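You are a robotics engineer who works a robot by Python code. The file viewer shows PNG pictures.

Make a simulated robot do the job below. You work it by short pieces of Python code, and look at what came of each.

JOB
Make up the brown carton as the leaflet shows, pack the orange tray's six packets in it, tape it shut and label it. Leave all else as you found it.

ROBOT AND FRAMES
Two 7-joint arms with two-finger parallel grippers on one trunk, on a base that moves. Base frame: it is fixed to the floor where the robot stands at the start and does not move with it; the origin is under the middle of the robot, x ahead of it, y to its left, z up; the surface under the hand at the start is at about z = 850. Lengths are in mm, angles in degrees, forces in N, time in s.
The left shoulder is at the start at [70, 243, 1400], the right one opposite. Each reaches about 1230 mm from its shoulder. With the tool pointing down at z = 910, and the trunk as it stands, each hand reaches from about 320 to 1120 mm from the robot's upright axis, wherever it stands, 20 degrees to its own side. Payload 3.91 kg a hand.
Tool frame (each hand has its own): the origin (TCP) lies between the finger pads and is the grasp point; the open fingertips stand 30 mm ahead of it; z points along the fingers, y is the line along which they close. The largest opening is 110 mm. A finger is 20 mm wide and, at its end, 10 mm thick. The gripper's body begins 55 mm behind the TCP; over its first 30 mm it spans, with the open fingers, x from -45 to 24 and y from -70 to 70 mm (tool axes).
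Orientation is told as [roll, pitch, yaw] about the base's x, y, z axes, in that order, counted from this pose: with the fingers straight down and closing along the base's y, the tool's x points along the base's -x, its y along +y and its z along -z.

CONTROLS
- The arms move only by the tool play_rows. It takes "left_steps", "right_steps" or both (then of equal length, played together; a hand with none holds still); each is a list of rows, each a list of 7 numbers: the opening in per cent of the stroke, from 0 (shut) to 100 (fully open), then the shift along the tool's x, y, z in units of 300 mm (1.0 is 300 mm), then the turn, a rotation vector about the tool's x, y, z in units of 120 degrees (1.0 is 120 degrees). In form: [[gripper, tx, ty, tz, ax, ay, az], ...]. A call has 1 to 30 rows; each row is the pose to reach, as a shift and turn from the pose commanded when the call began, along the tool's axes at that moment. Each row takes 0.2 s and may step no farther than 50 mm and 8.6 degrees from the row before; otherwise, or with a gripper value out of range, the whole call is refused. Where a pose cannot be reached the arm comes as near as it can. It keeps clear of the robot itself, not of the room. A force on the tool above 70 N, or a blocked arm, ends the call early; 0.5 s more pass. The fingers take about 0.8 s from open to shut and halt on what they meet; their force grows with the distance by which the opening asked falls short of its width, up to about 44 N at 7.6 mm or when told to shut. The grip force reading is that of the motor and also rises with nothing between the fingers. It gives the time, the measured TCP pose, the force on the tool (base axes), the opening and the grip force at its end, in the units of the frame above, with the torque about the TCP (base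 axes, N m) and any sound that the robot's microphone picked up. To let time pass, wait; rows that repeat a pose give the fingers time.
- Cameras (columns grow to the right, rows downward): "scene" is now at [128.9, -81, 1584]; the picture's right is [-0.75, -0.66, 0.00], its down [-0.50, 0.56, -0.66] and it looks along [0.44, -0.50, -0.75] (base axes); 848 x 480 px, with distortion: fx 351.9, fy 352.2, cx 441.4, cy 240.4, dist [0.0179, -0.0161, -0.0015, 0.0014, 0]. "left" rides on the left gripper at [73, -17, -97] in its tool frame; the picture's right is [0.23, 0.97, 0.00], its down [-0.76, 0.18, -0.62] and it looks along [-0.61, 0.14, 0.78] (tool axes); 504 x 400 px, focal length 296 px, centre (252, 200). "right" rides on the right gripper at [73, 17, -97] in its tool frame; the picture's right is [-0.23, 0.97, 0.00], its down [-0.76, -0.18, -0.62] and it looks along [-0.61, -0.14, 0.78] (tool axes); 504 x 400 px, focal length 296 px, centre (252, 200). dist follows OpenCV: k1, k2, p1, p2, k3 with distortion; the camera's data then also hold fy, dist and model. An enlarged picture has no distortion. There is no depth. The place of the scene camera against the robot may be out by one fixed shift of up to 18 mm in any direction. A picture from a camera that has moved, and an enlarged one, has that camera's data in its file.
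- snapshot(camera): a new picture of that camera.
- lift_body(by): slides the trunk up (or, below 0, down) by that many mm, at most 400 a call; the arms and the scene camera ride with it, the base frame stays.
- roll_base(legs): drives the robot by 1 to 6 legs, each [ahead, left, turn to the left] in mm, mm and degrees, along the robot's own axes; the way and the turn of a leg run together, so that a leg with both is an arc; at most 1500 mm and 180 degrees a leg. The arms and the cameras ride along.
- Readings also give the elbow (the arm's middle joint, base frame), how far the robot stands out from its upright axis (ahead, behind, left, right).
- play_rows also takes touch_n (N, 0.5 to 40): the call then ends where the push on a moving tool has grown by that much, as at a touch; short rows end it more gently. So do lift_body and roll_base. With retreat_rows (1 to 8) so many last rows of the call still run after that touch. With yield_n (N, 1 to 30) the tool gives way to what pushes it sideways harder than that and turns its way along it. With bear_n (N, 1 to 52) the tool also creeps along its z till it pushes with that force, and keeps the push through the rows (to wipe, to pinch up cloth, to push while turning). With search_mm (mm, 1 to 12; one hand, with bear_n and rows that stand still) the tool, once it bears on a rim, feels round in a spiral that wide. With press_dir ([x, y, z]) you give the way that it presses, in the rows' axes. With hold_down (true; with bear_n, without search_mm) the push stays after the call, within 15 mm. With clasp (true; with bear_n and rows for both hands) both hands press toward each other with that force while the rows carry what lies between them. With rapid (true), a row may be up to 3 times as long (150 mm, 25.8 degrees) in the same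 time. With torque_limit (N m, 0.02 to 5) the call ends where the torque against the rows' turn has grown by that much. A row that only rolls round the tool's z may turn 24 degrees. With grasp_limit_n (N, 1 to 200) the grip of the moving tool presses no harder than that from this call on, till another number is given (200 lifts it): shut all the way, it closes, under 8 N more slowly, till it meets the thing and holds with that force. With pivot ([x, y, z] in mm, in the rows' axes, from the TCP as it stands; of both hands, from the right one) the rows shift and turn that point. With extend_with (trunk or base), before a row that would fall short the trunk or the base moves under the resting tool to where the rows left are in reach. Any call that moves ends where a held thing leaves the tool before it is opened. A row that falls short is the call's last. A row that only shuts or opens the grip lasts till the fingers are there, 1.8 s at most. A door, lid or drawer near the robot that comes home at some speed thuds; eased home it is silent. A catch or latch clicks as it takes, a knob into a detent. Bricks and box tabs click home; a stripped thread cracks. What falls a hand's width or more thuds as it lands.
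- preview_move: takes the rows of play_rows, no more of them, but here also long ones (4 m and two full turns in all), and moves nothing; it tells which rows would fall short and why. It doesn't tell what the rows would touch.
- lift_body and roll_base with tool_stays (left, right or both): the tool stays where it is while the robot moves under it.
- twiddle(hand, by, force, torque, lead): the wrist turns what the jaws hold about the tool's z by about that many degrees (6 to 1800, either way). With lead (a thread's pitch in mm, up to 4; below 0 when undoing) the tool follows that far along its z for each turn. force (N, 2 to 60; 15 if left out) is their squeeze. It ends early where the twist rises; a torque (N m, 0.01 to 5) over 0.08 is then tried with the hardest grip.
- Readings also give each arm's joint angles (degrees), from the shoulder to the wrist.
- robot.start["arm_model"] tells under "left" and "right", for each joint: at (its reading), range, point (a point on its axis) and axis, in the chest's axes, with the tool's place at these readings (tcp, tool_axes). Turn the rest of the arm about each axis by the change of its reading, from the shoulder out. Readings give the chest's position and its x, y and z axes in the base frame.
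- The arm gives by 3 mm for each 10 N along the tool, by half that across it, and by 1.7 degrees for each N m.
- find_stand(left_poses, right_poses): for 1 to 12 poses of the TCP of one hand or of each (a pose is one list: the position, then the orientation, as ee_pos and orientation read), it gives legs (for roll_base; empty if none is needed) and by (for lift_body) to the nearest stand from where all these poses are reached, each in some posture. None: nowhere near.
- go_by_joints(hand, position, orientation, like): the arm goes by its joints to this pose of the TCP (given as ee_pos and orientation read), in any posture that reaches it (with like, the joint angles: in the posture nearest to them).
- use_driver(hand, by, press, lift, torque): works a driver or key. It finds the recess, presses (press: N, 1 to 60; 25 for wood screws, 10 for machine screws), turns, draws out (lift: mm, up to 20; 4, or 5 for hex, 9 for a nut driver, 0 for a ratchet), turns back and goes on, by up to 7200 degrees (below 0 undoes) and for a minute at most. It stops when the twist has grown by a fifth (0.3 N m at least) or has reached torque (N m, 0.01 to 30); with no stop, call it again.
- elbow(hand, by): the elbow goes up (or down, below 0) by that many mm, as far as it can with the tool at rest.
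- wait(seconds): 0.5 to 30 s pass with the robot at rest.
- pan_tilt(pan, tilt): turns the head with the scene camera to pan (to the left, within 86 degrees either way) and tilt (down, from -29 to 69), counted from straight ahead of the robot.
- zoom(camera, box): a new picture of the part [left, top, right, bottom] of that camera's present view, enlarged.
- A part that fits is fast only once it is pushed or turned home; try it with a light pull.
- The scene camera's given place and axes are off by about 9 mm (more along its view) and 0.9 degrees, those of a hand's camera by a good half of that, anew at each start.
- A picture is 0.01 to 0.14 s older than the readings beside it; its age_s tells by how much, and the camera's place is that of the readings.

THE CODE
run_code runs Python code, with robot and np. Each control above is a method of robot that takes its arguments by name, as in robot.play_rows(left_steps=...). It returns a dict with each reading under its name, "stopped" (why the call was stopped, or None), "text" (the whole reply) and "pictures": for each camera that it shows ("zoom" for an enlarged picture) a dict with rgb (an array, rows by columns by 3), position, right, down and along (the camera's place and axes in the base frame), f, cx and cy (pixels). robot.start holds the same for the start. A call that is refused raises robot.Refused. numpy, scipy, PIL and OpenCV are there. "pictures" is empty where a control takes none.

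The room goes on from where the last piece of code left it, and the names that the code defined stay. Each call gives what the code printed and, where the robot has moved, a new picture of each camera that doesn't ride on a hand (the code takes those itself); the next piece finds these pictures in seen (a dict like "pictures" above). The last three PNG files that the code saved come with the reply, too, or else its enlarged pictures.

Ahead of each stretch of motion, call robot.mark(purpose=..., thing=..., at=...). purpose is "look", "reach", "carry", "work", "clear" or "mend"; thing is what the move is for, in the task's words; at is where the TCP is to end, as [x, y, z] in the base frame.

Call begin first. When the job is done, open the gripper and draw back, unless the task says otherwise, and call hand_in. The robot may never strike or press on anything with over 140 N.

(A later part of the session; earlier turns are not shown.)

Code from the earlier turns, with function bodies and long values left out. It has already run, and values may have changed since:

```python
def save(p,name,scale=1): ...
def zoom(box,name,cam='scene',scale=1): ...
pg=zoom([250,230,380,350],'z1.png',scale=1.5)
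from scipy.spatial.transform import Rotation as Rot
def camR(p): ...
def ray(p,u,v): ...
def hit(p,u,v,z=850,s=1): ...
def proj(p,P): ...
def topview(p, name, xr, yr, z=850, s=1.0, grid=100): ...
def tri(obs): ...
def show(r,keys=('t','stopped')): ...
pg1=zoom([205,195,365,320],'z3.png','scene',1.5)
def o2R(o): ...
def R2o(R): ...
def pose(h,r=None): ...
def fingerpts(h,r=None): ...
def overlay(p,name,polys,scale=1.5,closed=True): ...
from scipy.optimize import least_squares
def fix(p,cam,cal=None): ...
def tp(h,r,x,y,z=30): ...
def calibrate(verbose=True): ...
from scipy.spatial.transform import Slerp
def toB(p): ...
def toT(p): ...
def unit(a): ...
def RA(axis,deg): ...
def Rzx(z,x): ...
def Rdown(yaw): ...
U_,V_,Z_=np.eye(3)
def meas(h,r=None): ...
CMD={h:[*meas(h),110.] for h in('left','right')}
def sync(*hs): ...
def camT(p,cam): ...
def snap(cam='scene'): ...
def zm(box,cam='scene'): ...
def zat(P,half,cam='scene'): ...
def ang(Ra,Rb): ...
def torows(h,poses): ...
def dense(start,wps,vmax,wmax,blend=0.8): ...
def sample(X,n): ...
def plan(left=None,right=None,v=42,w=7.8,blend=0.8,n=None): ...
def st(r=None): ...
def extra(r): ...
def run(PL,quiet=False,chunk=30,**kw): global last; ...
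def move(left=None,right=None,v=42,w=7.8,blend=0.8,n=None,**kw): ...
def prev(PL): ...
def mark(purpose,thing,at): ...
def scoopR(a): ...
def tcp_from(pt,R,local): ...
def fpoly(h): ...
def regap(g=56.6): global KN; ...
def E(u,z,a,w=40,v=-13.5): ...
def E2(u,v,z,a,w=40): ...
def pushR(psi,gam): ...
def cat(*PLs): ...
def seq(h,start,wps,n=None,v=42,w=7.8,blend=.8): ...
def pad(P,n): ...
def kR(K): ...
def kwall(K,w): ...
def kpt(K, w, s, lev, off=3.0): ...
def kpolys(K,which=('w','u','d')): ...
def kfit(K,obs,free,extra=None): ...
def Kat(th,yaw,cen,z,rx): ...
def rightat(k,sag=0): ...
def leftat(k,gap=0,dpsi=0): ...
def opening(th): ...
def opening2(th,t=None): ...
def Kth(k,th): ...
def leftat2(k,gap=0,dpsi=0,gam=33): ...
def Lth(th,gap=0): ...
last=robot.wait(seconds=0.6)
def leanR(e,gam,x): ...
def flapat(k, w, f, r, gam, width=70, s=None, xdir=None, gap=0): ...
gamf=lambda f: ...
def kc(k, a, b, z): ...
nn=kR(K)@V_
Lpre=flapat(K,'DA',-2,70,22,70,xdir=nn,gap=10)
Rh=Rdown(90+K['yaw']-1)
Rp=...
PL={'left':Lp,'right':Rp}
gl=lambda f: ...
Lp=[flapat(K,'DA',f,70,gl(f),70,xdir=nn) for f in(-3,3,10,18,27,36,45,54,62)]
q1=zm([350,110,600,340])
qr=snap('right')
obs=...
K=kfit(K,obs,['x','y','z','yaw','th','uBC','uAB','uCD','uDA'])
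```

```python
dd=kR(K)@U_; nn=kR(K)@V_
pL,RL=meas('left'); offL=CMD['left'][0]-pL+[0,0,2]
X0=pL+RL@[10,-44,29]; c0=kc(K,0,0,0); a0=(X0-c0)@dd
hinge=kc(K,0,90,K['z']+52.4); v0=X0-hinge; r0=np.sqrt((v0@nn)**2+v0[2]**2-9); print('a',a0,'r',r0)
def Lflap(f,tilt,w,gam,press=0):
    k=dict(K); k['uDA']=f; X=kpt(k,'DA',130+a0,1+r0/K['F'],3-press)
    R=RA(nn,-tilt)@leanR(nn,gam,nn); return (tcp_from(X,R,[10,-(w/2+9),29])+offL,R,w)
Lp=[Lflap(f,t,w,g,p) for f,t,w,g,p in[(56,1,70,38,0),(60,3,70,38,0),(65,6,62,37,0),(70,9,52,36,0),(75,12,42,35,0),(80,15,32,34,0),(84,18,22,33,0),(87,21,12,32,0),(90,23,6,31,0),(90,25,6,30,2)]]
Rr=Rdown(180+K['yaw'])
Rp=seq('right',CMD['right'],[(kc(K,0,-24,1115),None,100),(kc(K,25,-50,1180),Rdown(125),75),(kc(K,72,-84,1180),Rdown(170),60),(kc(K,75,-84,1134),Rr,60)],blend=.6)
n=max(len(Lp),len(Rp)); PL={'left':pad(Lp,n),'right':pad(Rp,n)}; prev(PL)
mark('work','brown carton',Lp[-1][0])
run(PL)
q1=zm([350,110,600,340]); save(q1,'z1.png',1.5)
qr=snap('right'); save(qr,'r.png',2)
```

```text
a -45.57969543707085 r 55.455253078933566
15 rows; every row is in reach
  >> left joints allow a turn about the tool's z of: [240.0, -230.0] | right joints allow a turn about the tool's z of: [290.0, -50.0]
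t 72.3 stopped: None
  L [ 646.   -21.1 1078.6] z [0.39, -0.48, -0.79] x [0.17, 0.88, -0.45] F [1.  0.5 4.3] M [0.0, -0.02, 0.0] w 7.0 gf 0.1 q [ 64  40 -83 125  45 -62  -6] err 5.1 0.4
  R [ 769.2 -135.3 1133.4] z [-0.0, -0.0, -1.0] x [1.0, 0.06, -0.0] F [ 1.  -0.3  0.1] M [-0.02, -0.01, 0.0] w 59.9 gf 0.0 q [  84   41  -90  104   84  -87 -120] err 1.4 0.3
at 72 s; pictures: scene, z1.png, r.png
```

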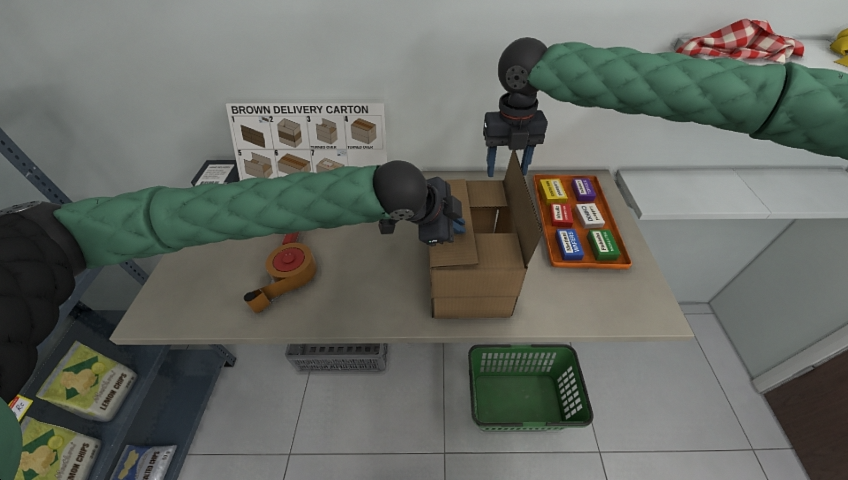

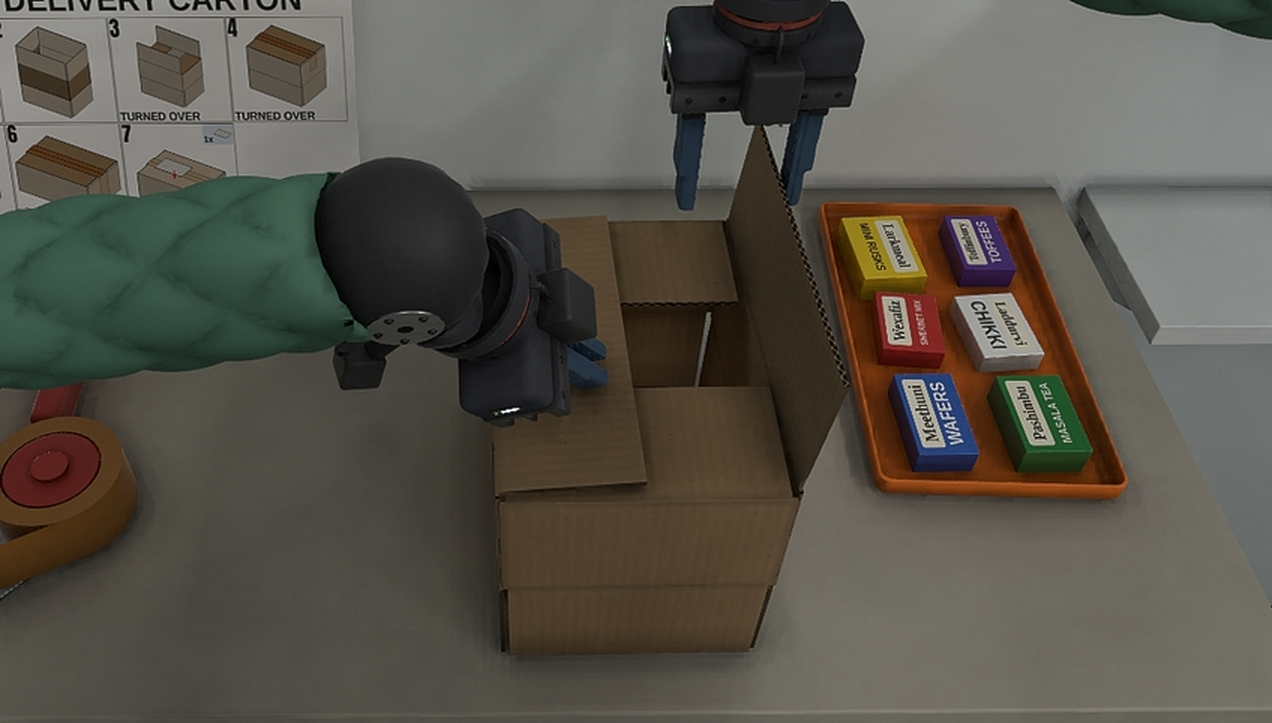

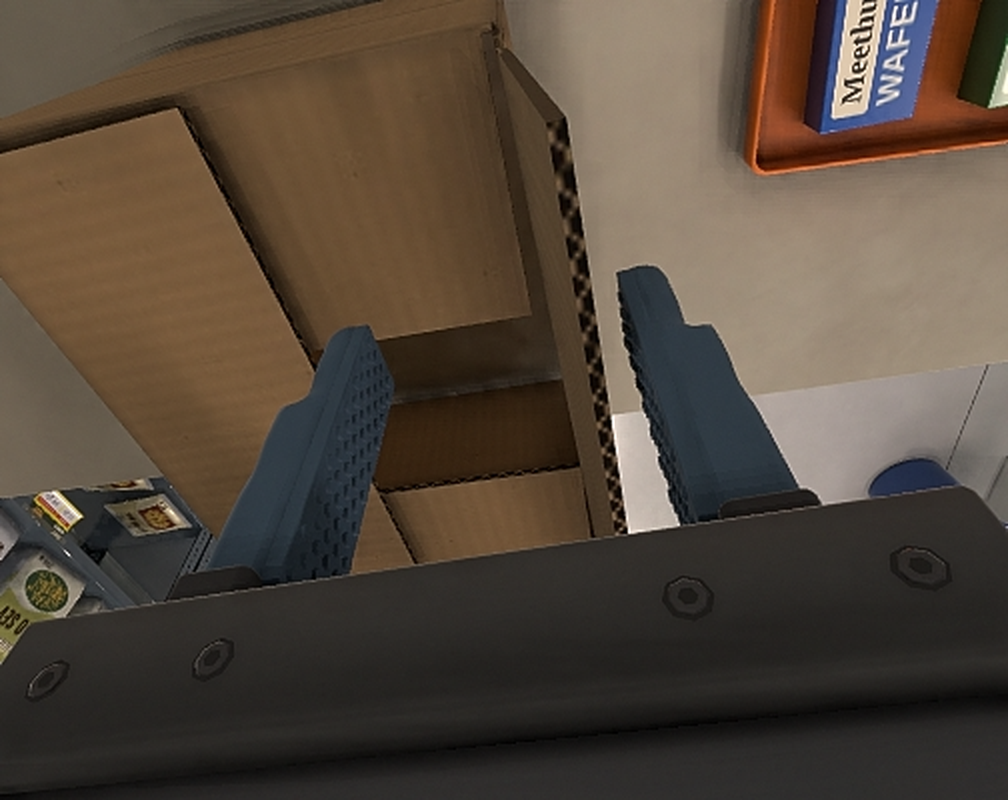

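```python
def Rflap(f,a=75,r=60,press=0,w=60):
    k=dict(K); k['uBC']=f; X=kpt(k,'BC',130-a,1+r/K['F'],3-press); return (tcp_from(X,Rr,[0,w/2,30]),Rr,w)
Rp=[Rflap(f) for f in(-12,-6,2,11,21,31,41,51,61,70,78,84,88,90)]
Lp=seq('left',CMD['left'],[(CMD['left'][0]+[0,0,-5],)],n=2)
PL={'left':pad(Lp,len(Rp)),'right':Rp}; prev(PL)
mark('work','brown carton',Rp[-1][0])
run(PL)
q1=zm([350,110,600,340]); save(q1,'z1.png',1.5)
qr=snap('right'); save(qr,'r.png',2)
```

```text
14 rows; every row is in reach
  >> left joints allow a turn about the tool's z of: [240.0, -230.0] | right joints allow a turn about the tool's z of: [290.0, -50.0]
t 75.5 stopped: None
  L [ 645.8  -19.2 1075.5] z [0.39, -0.48, -0.78] x [0.17, 0.88, -0.45] F [-0.2  0.6  9. ] M [-0.03, -0.02, -0.02] w 6.6 gf 0.1 q [ 64  40 -83 125  45 -62  -6] err 6.6 0.3
  R [ 764.8  -51.1 1081.2] z [-0.0, -0.01, -1.0] x [1.0, 0.06, -0.0] F [-1.7  1.8  5.9] M [-0.15, 0.05, -0.04] w 59.9 gf 0.2 q [  81   33  -92  101   80  -85 -114] err 4.5 0.5
at 76 s; pictures: scene, z1.png, r.png
```

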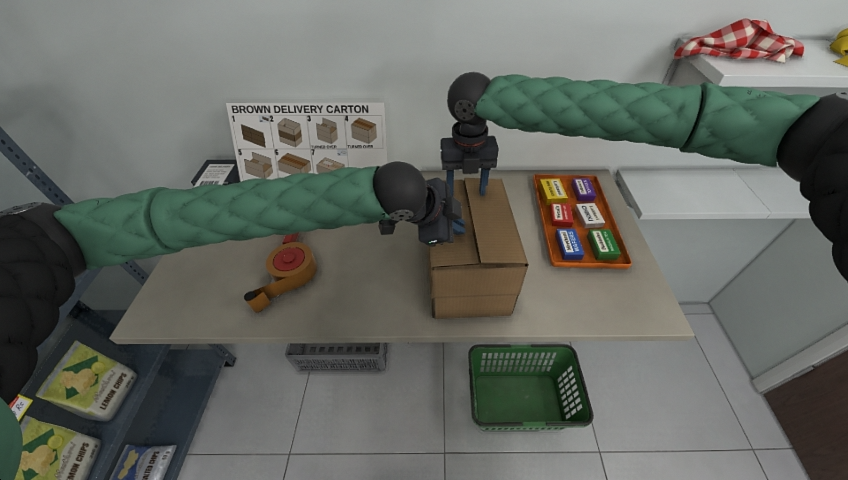

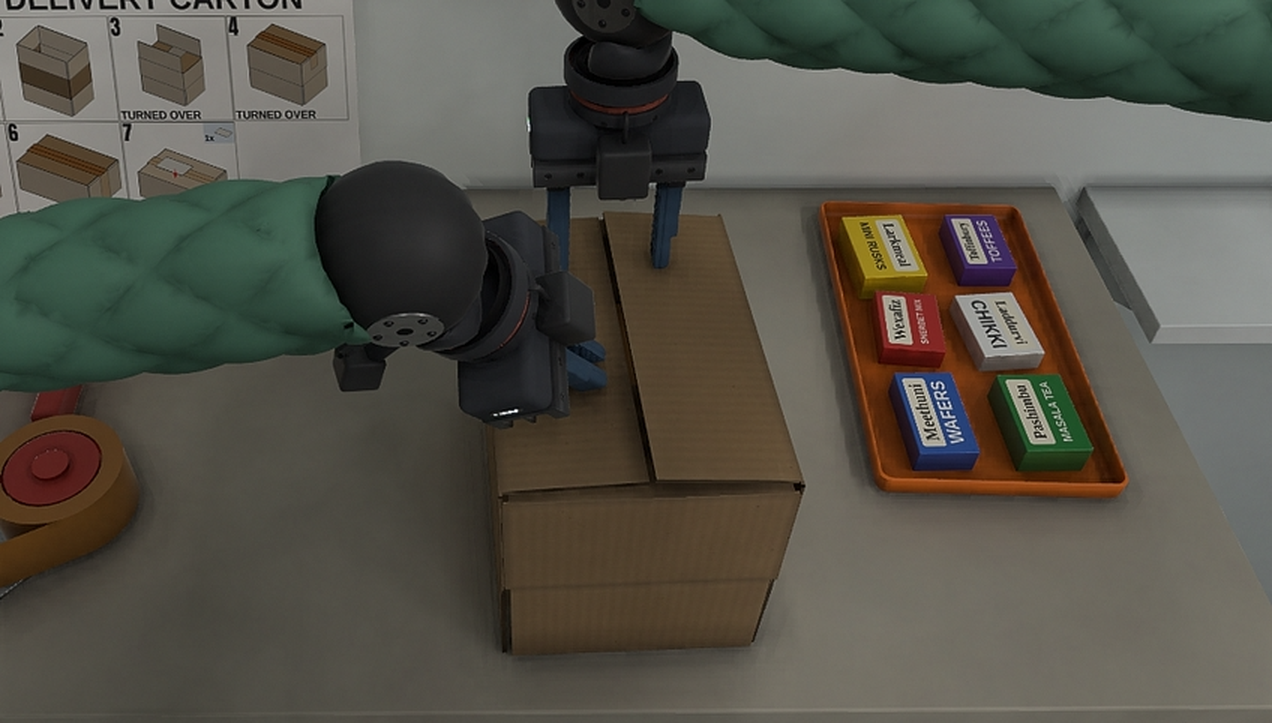

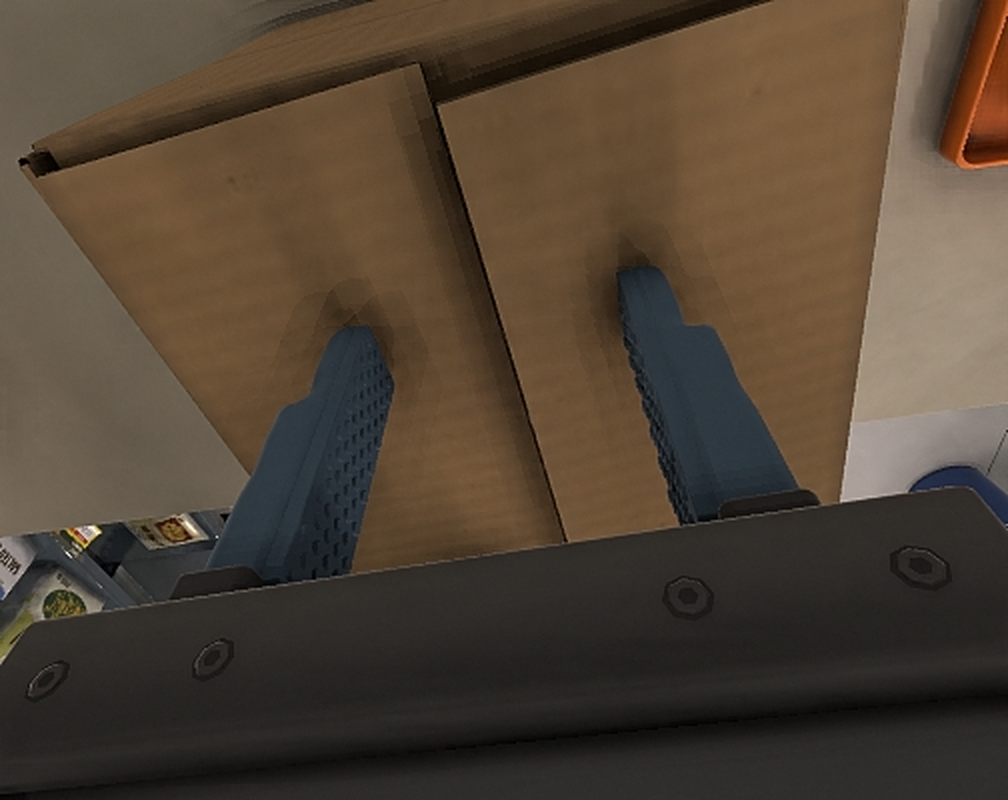

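```python
mark('work','brown carton',CMD['right'][0]+[0,0,-8])
move(left=[(CMD['left'][0]-dd*6,),(CMD['left'][0]-dd*6,)],right=[(CMD['right'][0]+dd*1+[0,0,-2],),(CMD['right'][0]+dd*1+[0,0,-8],)],v=3,blend=0)
q1=zm([400,150,560,335]); save(q1,'z1.png',1.5)
qr=snap('right'); save(qr,'r.png',2)
```

```text
>> left joints allow a turn about the tool's z of: [240.0, -230.0] | right joints allow a turn about the tool's z of: [290.0, -50.0]
t 76.4 stopped: None
  L [ 641.3  -20.2 1075. ] z [0.4, -0.48, -0.78] x [0.17, 0.88, -0.45] F [7.7 2.  8.6] M [0.02, -0.22, 0.06] w 5.9 gf 0.0 q [ 64  40 -83 126  44 -62  -5] err 6.1 0.6
  R [ 765.6  -50.6 1073.4] z [-0.0, -0.01, -1.0] x [1.0, 0.06, -0.0] F [-1.2 -3.1  8.8] M [-0.1, 0.03, -0.04] w 59.9 gf 0.0 q [  80   33  -92  101   80  -85 -114] err 4.8 0.4
at 76 s; pictures: scene, z1.png, r.png
```

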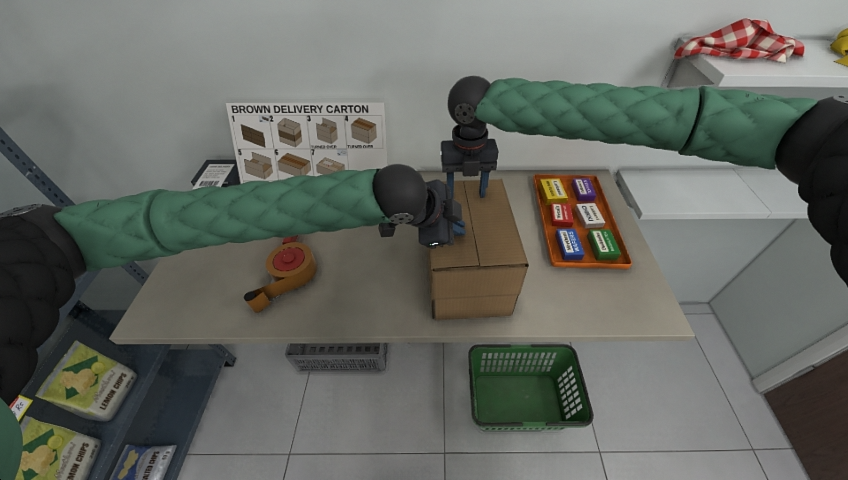

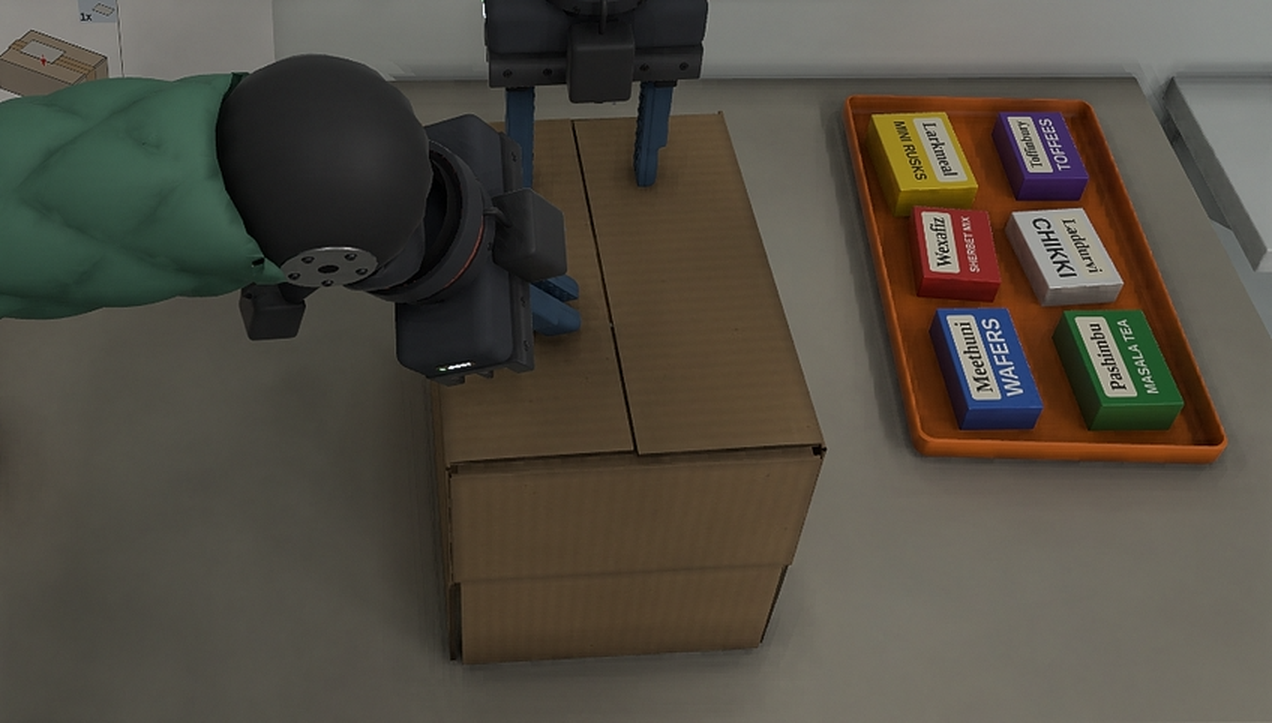

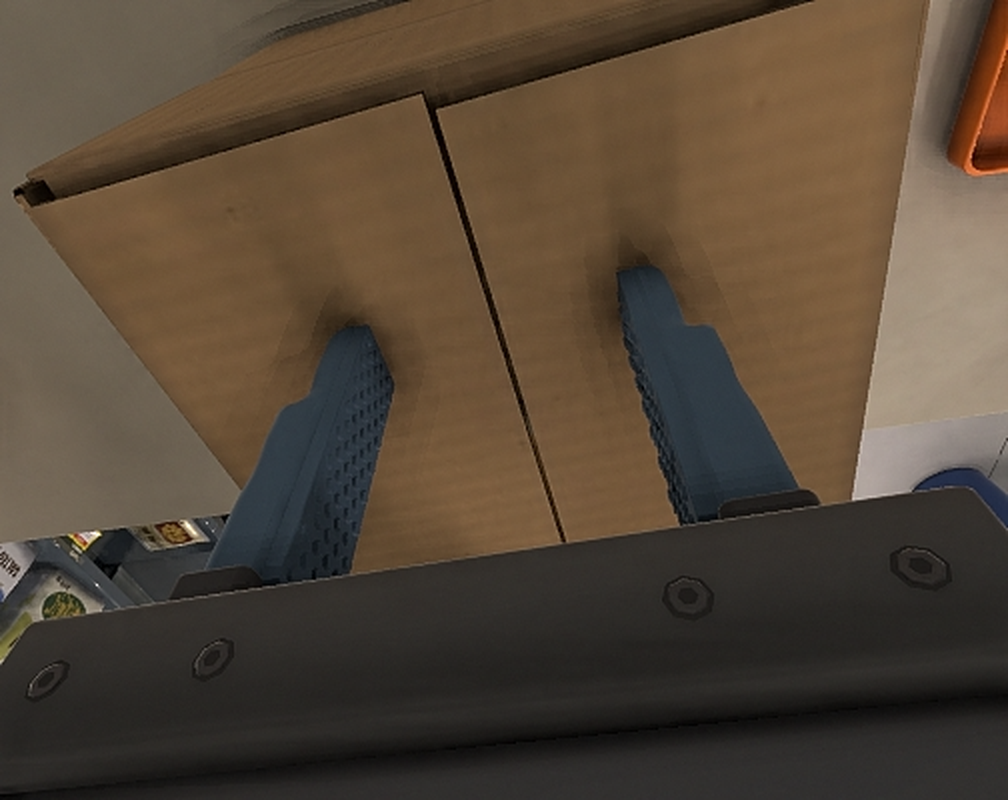

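```python
pgT=camT(pg,'scene'); pg1T=camT(pg1,'scene')
for n_,a_,b_ in [('endL',(369,96),(680,79)),('endR',(411,72),(720,79))]: print(n_,tri([(pgT,*a_,1.5),(pg1T,*b_,1.5)]))
print([hit(pgT,*uv,891,1.5) for uv in((520,272),(562,242))],[hit(pg1T,*uv,891,1.5) for uv in((612,275),(660,268))])
Rgun=RA(Z_,1.4)@leanR(U_,15,-U_)
mark('reach','tape gun',[773,405,884])
pL=CMD['left'][0]
PL=plan(left=[(pL+[2,3,25],),([680,130,1120],leanR([0,1,0],15,[-.5,1,0]),40),([780,370,1020],Rgun,60),([790,405,950],Rgun,60)],right=[(CMD['right'][0]+[0,0,-2],)],blend=.6)
PL['right']=[PL['right'][-1]]*len(PL['left'])
prev(PL); run(PL)
ql=snap('left'); save(ql,'l.png',2)
```

```text
endL (array([878.8, 417.9, 893.8]), [0.7, 0.7])
endR (array([879.5, 398.8, 893.4]), [0.4, 0.4])
[array([753.8, 415. , 891. ]), array([755.9, 395.6, 891. ])] [array([756.1, 415.1, 891. ]), array([760.1, 394.9, 891. ])]
19 rows; every row is in reach
  >> left joints allow a turn about the tool's z of: [200.0, -140.0] | right joints allow a turn about the tool's z of: [290.0, -50.0]
t 80.9 stopped: None
  L [789.6 404.9 956.4] z [-0.26, 0.0, -0.97] x [-0.97, -0.03, 0.26] F [-0.8  0.1  0.5] M [0.0, 0.0, 0.0] w 60.3 gf 0.1 q [ 66  52 -82  86  84 -90  35] err 6.4 0.6
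  R [ 764.9  -49.8 1073.9] z [0.0, 0.0, -1.0] x [1.0, 0.06, 0.0] F [-3.8 -1.1 11.5] M [0.11, 0.11, 0.01] w 59.8 gf 0.0 q [  81   33  -92  101   81  -84 -114] err 7.3 0.0
at 81 s; pictures: scene, l.png
```

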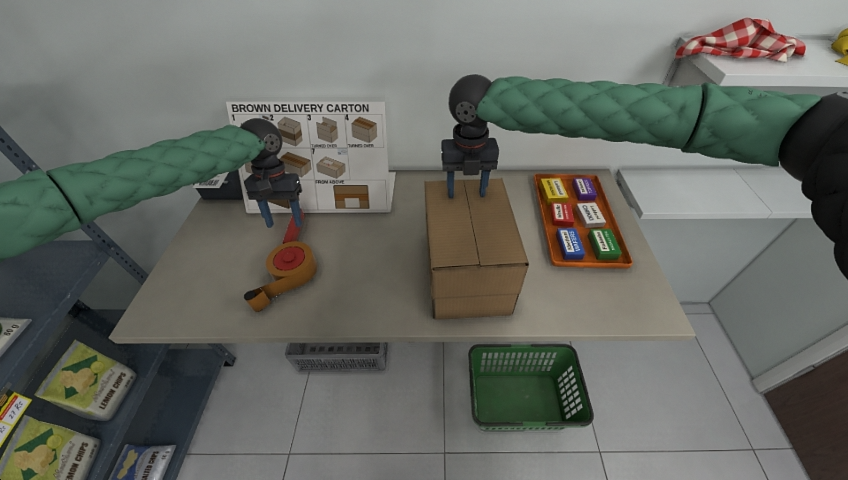

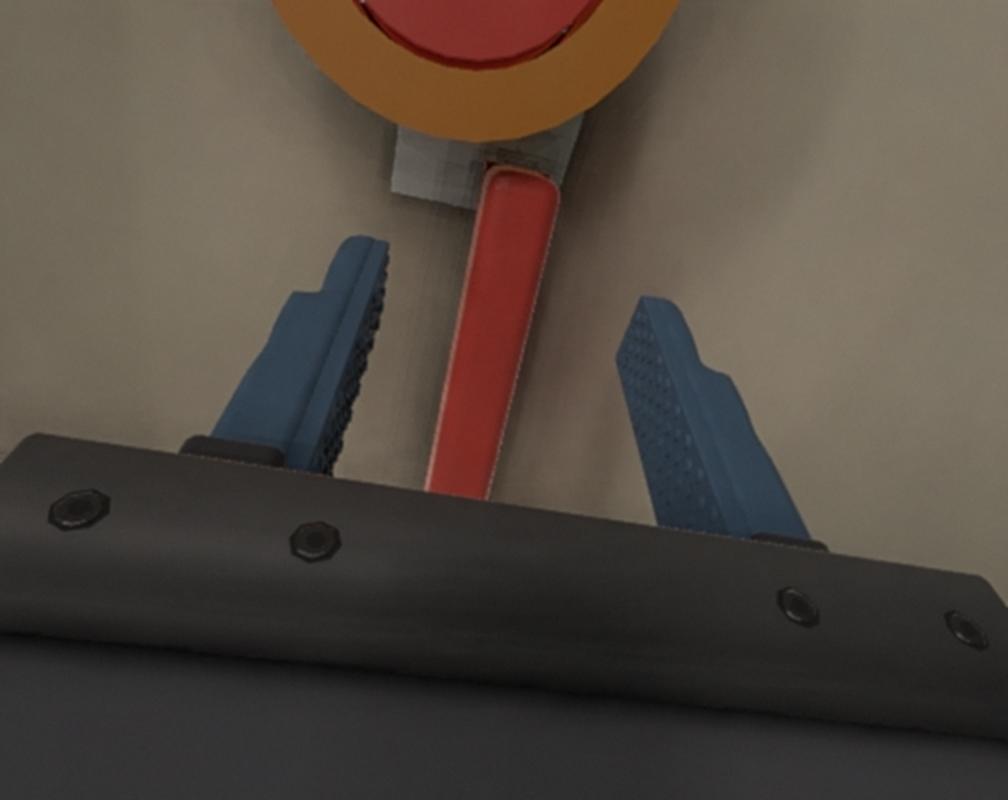

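```python
for uv in[(484,175),(560,190),(426,490),(489,498),(521,166)]: print(uv,hit(ql,*uv,892,2))
for uv in[(391,192),(560,190),(585,118)]: print('plate',hit(ql,*uv,853,2))
pts=np.array([hit(ql,*uv,904,2)[:2] for uv in[(273,0),(340,85),(400,125),(480,141),(560,123),(625,78),(675,2)]])
o=least_squares(lambda x:np.hypot(*(pts-x[:2]).T)-x[2],[690,380,55]); print('roll',o.x)
q1=zm([400,150,560,335]); save(q1,'z1.png',1.5)
```

```text
(484, 175) [753.9 392.5 892. ]
(560, 190) [752.6 414.7 892. ]
(426, 490) [860.1 396.6 892. ]
(489, 498) [858.9 419.2 892. ]
(521, 166) [749.1 402.1 892. ]
plate [768.8 364.6 853. ]
plate [754.1 421.6 853. ]
plate [730.1 423.4 853. ]
roll [694.7 376.1  52.6]
at 81 s; pictures: z1.png
```

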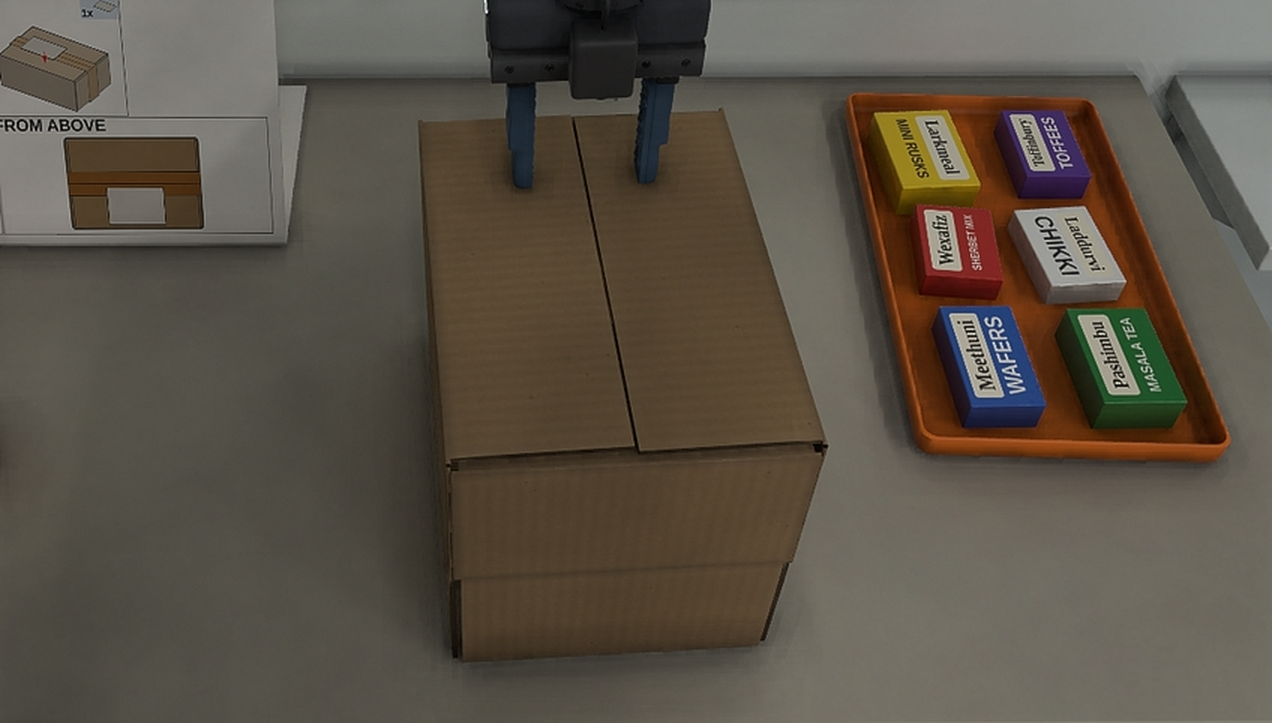

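```python
sync('left')
Rgun=RA(Z_,2.3)@leanR(U_,15,-U_); pgun=np.array([779.,404.7,886])
move(left=[(pgun+[6,0,25],Rgun,50),(pgun,Rgun,44)],v=25,blend=.4,quiet=True)
print(meas('left')[0])
run({'left':[(pgun,Rgun,20),(pgun,Rgun,0),(pgun,Rgun,0)]})
pL,RL=meas('left'); GUNHOME=(pL.copy(),RL.copy())
ql=snap('left'); save(ql,'l.png',2)
```

```text
>> left joints allow a turn about the tool's z of: [200.0, -140.0]
[779.4 405.7 886.6]
  >> left joints allow a turn about the tool's z of: [200.0, -140.0]
t 83.1 stopped: None
  L [779.  405.7 886.7] z [-0.27, -0.01, -0.96] x [-0.96, -0.04, 0.27] F [-1.5  1.   2.5] M [0.03, -0.13, -0.01] w 22.0 gf 43.7 q [ 62  50 -83  82  83 -85  34] err 1.2 0.4
  R [ 765.   -49.8 1073.9] z [0.0, 0.0, -1.0] x [1.0, 0.06, 0.0] F [-2.8 -0.2 11.5] M [0.03, 0.1, 0.02] w 59.8 gf 0.1 q [  81   33  -92  101   81  -84 -114] err 7.3 0.0
at 83 s; pictures: scene, l.png
```

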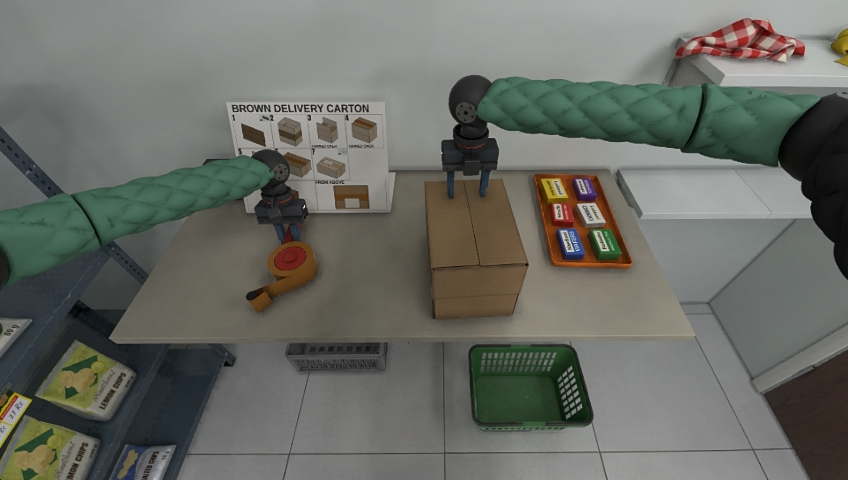

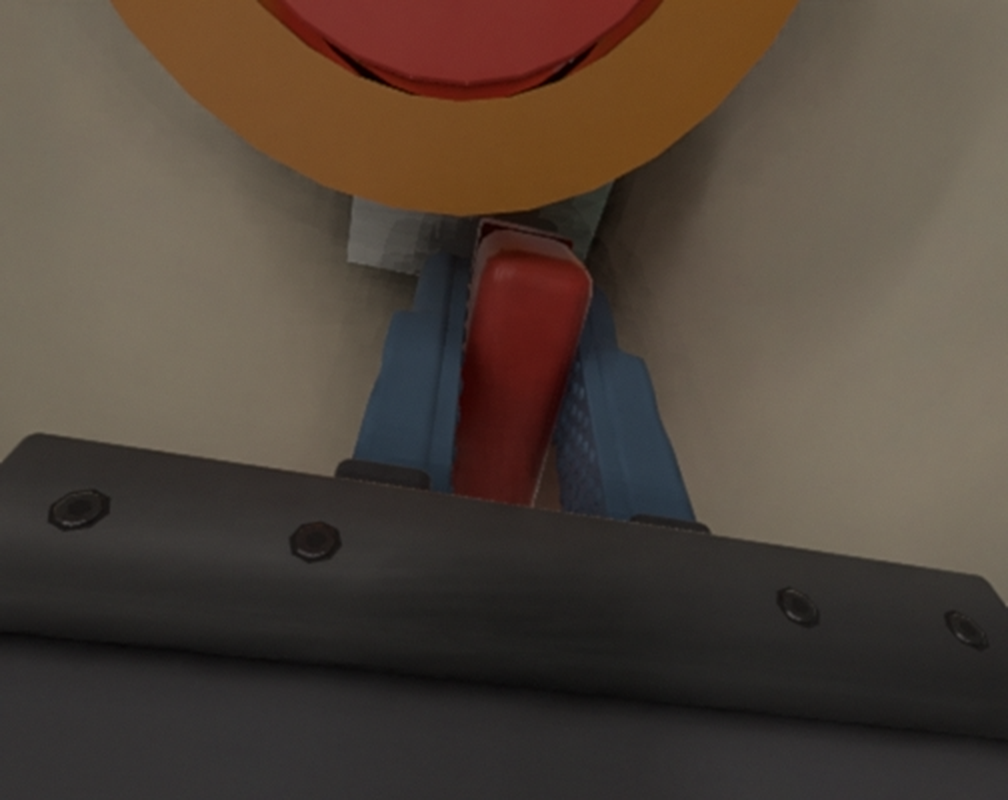

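```python
qg=zm([235,235,325,318]); save(qg,'z2.png',1.5)
K.update(uBC=92,uDA=92,uAB=93,uCD=93)
obs=[(q1,(463,661),1.5,('CD',-3,-2)),(q1,(759,645),1.5,('CD',3,-2)),(q1,(572,117),1.5,('DA',-3,2)),(q1,(635,447),1.5,('DA',3,2)),(q1,(638,451),1.5,('BC',-3,2)),
(q1,(452,471),1.5,('CD',-.01,1)),(q1,(822,453),1.5,('CD',0,1)),(q1,(454,581),1.5,('CD',-.01,-1)),(q1,(788,563),1.5,('CD',0,-1)),(q1,(419,121),1.5,('DA',-.01,1)),(q1,(724,109),1.5,('BC',0,1))]
K=kfit(K,obs,['x','y','z','yaw','th','uBC','uDA','rx'])
print(kc(K,0,0,0))
```

```text
{'x': np.float64(830.1), 'y': np.float64(-136.4), 'z': np.float64(987.3), 'yaw': np.float64(4.4), 'th': np.float64(89.0), 'uBC': np.float64(92.3), 'uDA': np.float64(92.3), 'rx': np.float64(-0.1)}
res [ 0.2  0.4 -0.5  0.2 -1.1 -0.1 -1.5 -0.   1.2  0.1  0.1  0.1 -0.6 -0.1  0.9 -0.  -0.1  0.2  0.9 -0.4  0.2 -0.4]
[695.1 -56.2   0. ]
at 83 s; pictures: z2.png
```

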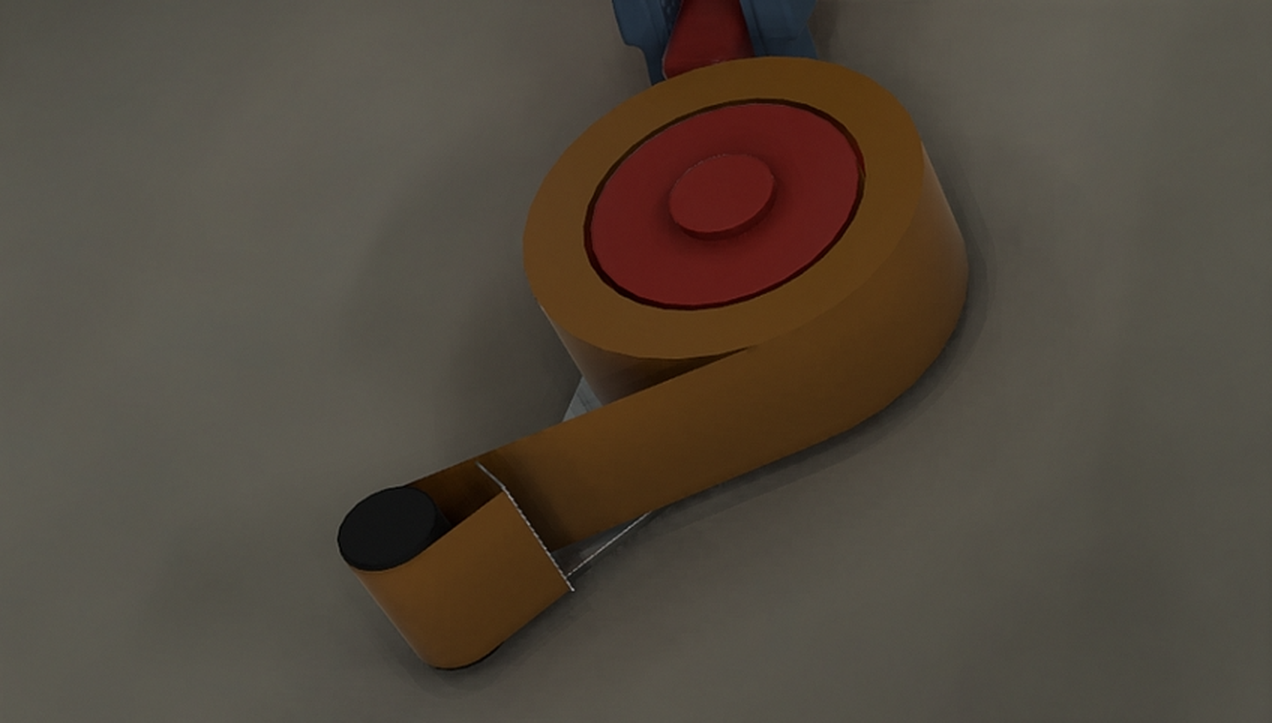

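```python
K['z']=990.3; K['rx']=0
K=kfit(K,obs,['x','y','yaw','th','uBC','uDA']); print(kc(K,0,0,0))
rol=hit(qg,388,528,904.5,1.5); bl=hit(qg,503,487,904,1.5); hub=hit(qg,722,193,907,1.5); print(rol,bl,hub, hit(qg,574,590,854,1.5))
def setgun(rol,z=879):
    global GREL
    pL,RL=meas('left'); hdir=unit([-RL[0,0],-RL[1,0],0]); G=np.c_[hdir,np.cross(Z_,hdir),Z_]; o=np.array([rol[0],rol[1],z])
    GREL=(G.T@(pL-o),G.T@RL); return o,G
o,G=setgun(rol); print('tcp in gun',GREL[0],'blade',G.T@(bl-o),'hub',G.T@(hub-o))
def gunG(lam,k=None):
    k=k or K; d=RA(Z_,k['yaw'])@U_; n=np.cross(Z_,d); l=np.radians(lam); h=np.cos(l)*Z_+np.sin(l)*d
    return np.c_[h,np.cross(n,h),n]
def gunat(a,z,lam,b=0,k=None):
    k=k or K; G=gunG(lam,k); o=kc(k,a,b,z); return (o+G@GREL[0],G@GREL[1],0)
def gunnow(k=None):
    k=k or K; p,R=meas('left'); G=R@GREL[1].T; o=p-G@GREL[0]; d=RA(Z_,k['yaw'])@U_; n=np.cross(Z_,d); c=kc(k,0,0,0)
    return dict(a=round((o-c)@d,1),b=round((o-c)@n,1),z=round(o[2],1),lam=round(np.degrees(np.arctan2(G[:,0]@d,G[2,0])),1),roll=round(np.degrees(np.arcsin(G[2,2])),1),yawerr=round(np.degrees(np.arcsin(G[:,2]@d)),1))
ZT=1045.
p0=CMD['left'][0]
Lp=seq('left',CMD['left'],[(p0+[0,0,50],),(np.array([690,330,1040.]),Slerp([0,1],Rot.from_matrix([Rgun,gunat(0,0,-30)[1]]))(.3).as_matrix()),(gunat(-200,ZT-20,-30,110)[0],Slerp([0,1],Rot.from_matrix([Rgun,gunat(0,0,-30)[1]]))(.85).as_matrix()),gunat(-175,ZT-50,-30)],blend=.8)
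allp=Lp+[gunat(-146,ZT-50,-30),gunat(-146,ZT,-20),gunat(-130,ZT+13,-10),gunat(-50,ZT+13,0)]
prev({'left':allp})
print([np.round(x[0]) for x in allp[::3]])
```

```text
{'x': np.float64(828.2), 'y': np.float64(-136.0), 'yaw': np.float64(4.4), 'th': np.float64(89.1), 'uBC': np.float64(92.6), 'uDA': np.float64(92.9)}
res [-0.3  0.9 -0.3  0.5 -1.2 -0.5 -1.4  0.4  1.3  0.1 -0.2 -0.   0.1 -0.4  0.5  0.2  0.3  0.2  0.4 -1.5  0.5 -1.6]
[693.  -55.9   0. ]
[586.9 430.3 904.5] [599.6 405.3 904. ] [694.6 374.5 907. ] [599.4 404.7 854. ]
tcp in gun [190.9 -32.3   7.7] blade [ 11.7 -25.5  25. ] hub [105.3 -60.1  28. ]
26 rows; left hand would fall short: row 14, 15, 16, 17, 18, 19, 20, 21, 22, 23, 24, 25 (row 14: joint 4 at its end (1 is at the shoulder); short by 22.0 mm and 3.0 degrees; another posture of the arm reaches the last pose; with extend_with the robot looks for a place from which the rows are in reach)
[array([779., 404., 902.]), array([746., 377., 975.]), array([ 694.,  333., 1032.]), array([ 611.,  260., 1072.]), array([ 523.,  180., 1109.]), array([ 434.,  100., 1145.]), array([ 373.,   12., 1166.]), array([ 395.,  -71., 1144.]), array([ 498.,  -63., 1240.])]
at 83 s; pictures: scene
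```

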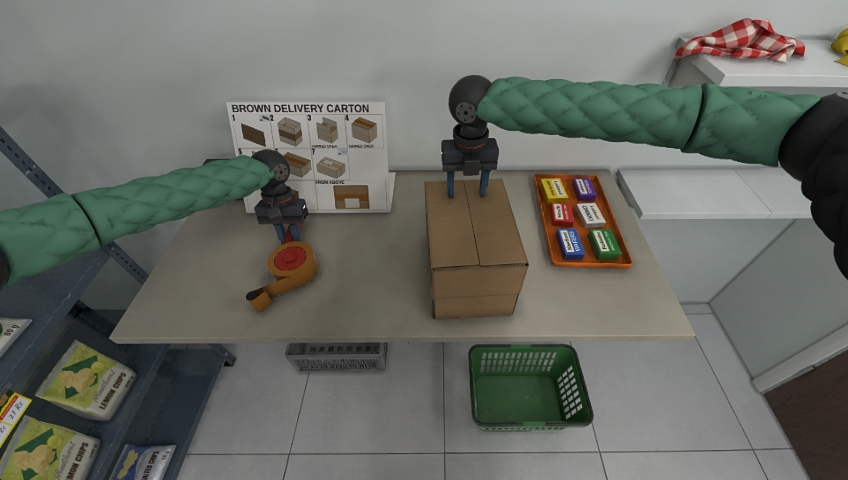

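```python
Rt=gunat(0,0,-6)[1]; sl=Slerp([0,1],Rot.from_matrix([Rgun,Rt]))
Lp=seq('left',CMD['left'],[(p0+[0,0,55],),(np.array([690,320,1060.]),sl(.35).as_matrix()),(gunat(-185,ZT-15,-6,110)[0],sl(.9).as_matrix()),gunat(-168,ZT-50,-6)],blend=.8)
allp=Lp+[gunat(-146,ZT-50,-6),gunat(-146,ZT,-6),gunat(-130,ZT+13,-3),gunat(-50,ZT+13,0)]
prev({'left':allp})
# clearance of the roller from table and carton on the way
for p,R,w in Lp[::2]:
    G=R@GREL[1].T; o=p-G@GREL[0]; print(np.round(o),np.round(o+G@[105,-60,0]))
```

```text
25 rows; left hand would fall short: row 16, 17, 18 (row 16: joint 4 at its end (1 is at the shoulder); short by 10.0 mm and 1.0 degrees; another posture of the arm reaches the last pose; with extend_with the robot looks for a place from which the rows are in reach)
[587. 429. 893.] [694. 374. 894.]
[577. 428. 933.] [679. 366. 945.]
[560. 421. 940.] [648. 347. 977.]
[551. 405. 946.] [ 619.  325. 1007.]
[538. 364. 951.] [ 583.  284. 1031.]
[522. 304. 958.] [ 542.  231. 1052.]
[508. 236. 971.] [ 502.  174. 1075.]
[494. 161. 991.] [ 464.  114. 1099.]
[ 482.   79. 1016.] [ 432.   51. 1122.]
[ 505.  -12. 1007.] [ 440.  -25. 1109.]
[526. -69. 995.] [ 455.  -74. 1093.]
at 83 s; pictures: scene
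```

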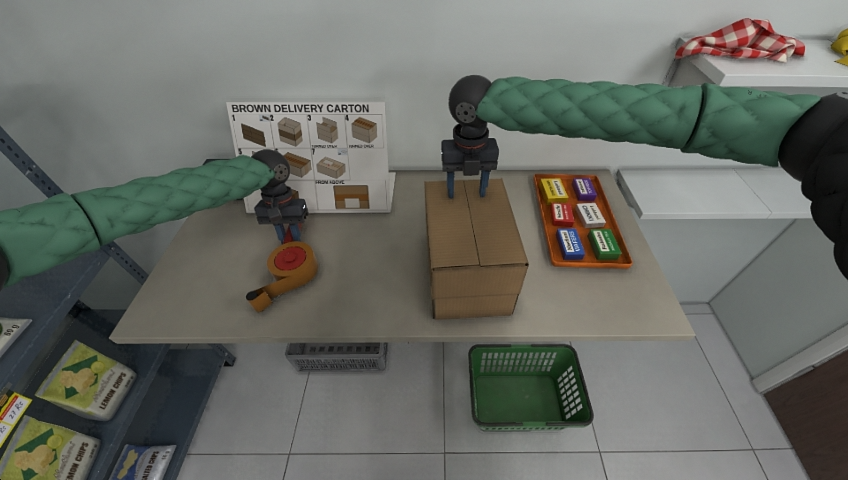

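```python
def wd(h,p,R):
    sh=np.array([70,243 if h=='left' else -243,last['chest position'][2]]); return np.linalg.norm(p-R[:,2]*190-sh)
print([round(wd('left',p,R)) for p,R,w in allp[12:]])
Lp=seq('left',CMD['left'],[(p0+[0,0,55],),(np.array([710,320,1050.]),sl(.35).as_matrix()),(gunat(-165,ZT-65,0,130)[0],sl(.85).as_matrix()),gunat(-166,ZT-50,-4)],blend=.8)
allp=Lp+[gunat(-146,ZT-50,-4),gunat(-146,ZT,-4),gunat(-130,ZT+13,-2),gunat(-50,ZT+13,0)]
prev({'left':allp}); print([round(wd('left',p,R)) for p,R,w in allp[12:]])
for p,R,w in Lp[::2]:
    G=R@GREL[1].T; o=p-G@GREL[0]; print(np.round(o),np.round(o+G@[105,-60,0]))
```

```text
[462, 435, 411, 389, 376, 381, 403, 426, 437, 456, 440, 462, 548]
25 rows; every row is in reach
[494, 468, 444, 424, 413, 415, 427, 439, 446, 463, 447, 466, 548]
[587. 429. 892.] [694. 374. 893.]
[580. 428. 931.] [683. 366. 942.]
[570. 422. 935.] [660. 348. 970.]
[569. 407. 937.] [638. 327. 995.]
[560. 370. 938.] [ 607.  291. 1016.]
[543. 313. 940.] [ 566.  238. 1032.]
[528. 247. 947.] [ 527.  182. 1049.]
[514. 174. 960.] [ 489.  124. 1068.]
[505.  91. 978.] [ 459.   59. 1085.]
[518.  -7. 988.] [ 458.  -23. 1092.]
[527. -69. 995.] [ 461.  -74. 1096.]
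at 83 s; pictures: scene
```

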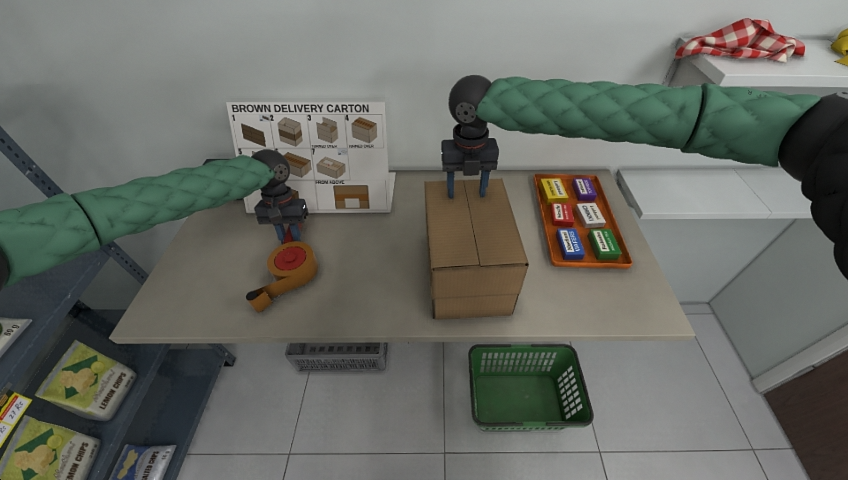

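```python
mark('carry','tape gun',Lp[-1][0])
run({'left':Lp}); print(gunnow())
def gunpolys():
    p,R=meas('left'); G=R@GREL[1].T; o=p-G@GREL[0]; t=np.linspace(0,2*np.pi,25)
    out=[o+(np.c_[c[0]+r*np.cos(t),c[1]+r*np.sin(t),np.full(25,k)])@G.T for c,r in(((0,0),12.5),((105.3,-60.1),53)) for k in(-25,25)]
    return out+[o+np.array([[11.7,-25.5,-25],[11.7,-25.5,25]])@G.T]
q1=zm([380,200,580,360]); overlay(q1,'z1.png',gunpolys()+[np.array([kc(K,-133,0,ZT),kc(K,-133,0,945)])])
```

```text
>> left joints allow a turn about the tool's z of: [320.0, -210.0]
t 87.8 stopped: None
  L [ 481.4  -63.2 1184.2] z [0.09, -0.96, -0.26] x [0.05, 0.26, -0.96] F [-0.5 -0.2 -3.7] M [0.04, -0.06, -0.01] w 21.9 gf 43.9 q [ 51  46 -73 139  60 -26  -1] err 1.5 0.5
  R [ 765.2  -50.1 1073.9] z [0.0, 0.0, -1.0] x [1.0, 0.06, 0.0] F [-2.4  0.8 10.6] M [0.0, 0.08, 0.01] w 59.8 gf 0.0 q [  81   33  -92  101   81  -84 -114] err 7.2 0.0
{'a': np.float64(-166.4), 'b': np.float64(-0.4), 'z': np.float64(996.0), 'lam': np.float64(-3.9), 'roll': np.float64(-0.4), 'yawerr': np.float64(0.3)}
at 88 s; pictures: scene, z1.png
```

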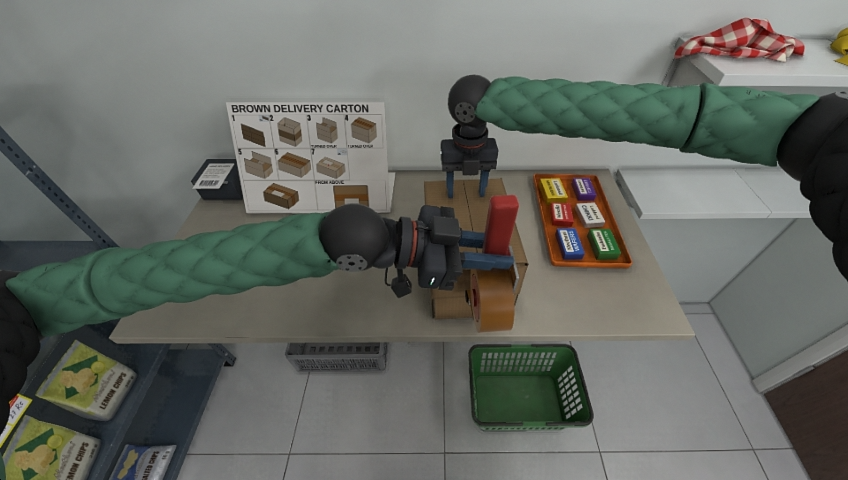

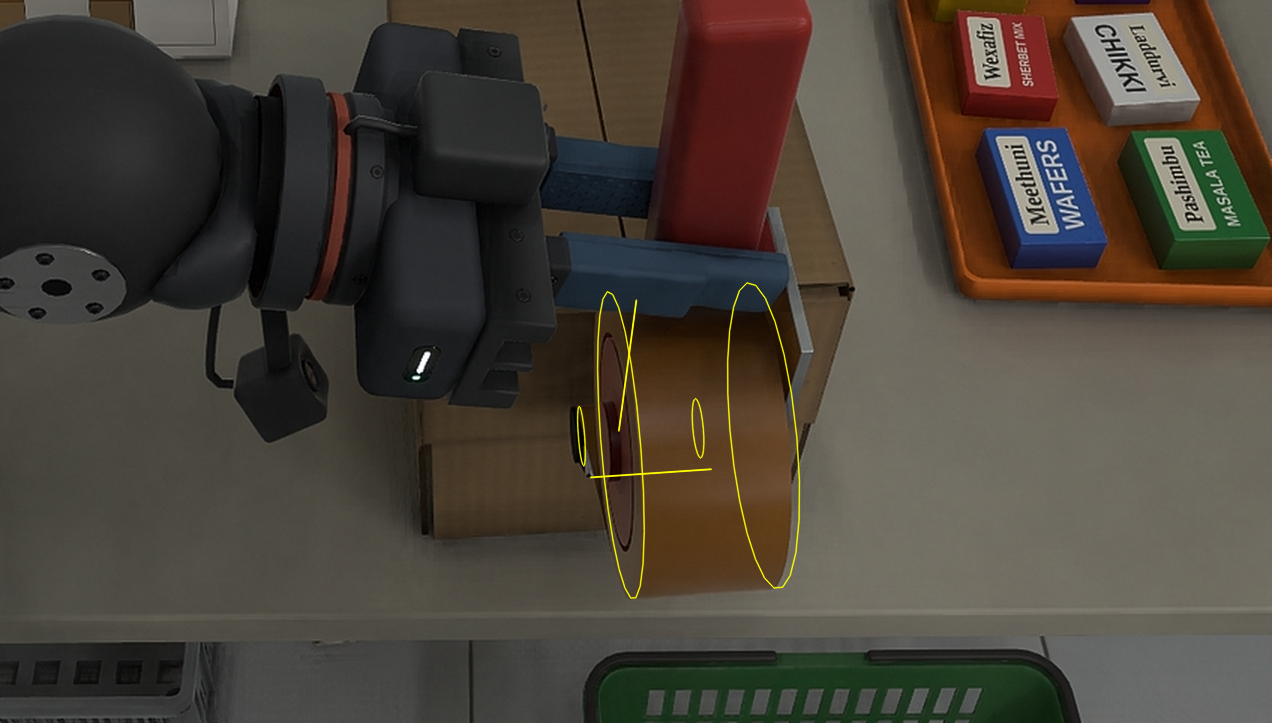

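```python
q1=zm([445,265,525,335]); overlay(q1,'z1.png',gunpolys())
save(snap('left'),'l.png',2); save(snap('right'),'r.png',2)
```

```text
at 88 s; pictures: z1.png, l.png, r.png
```

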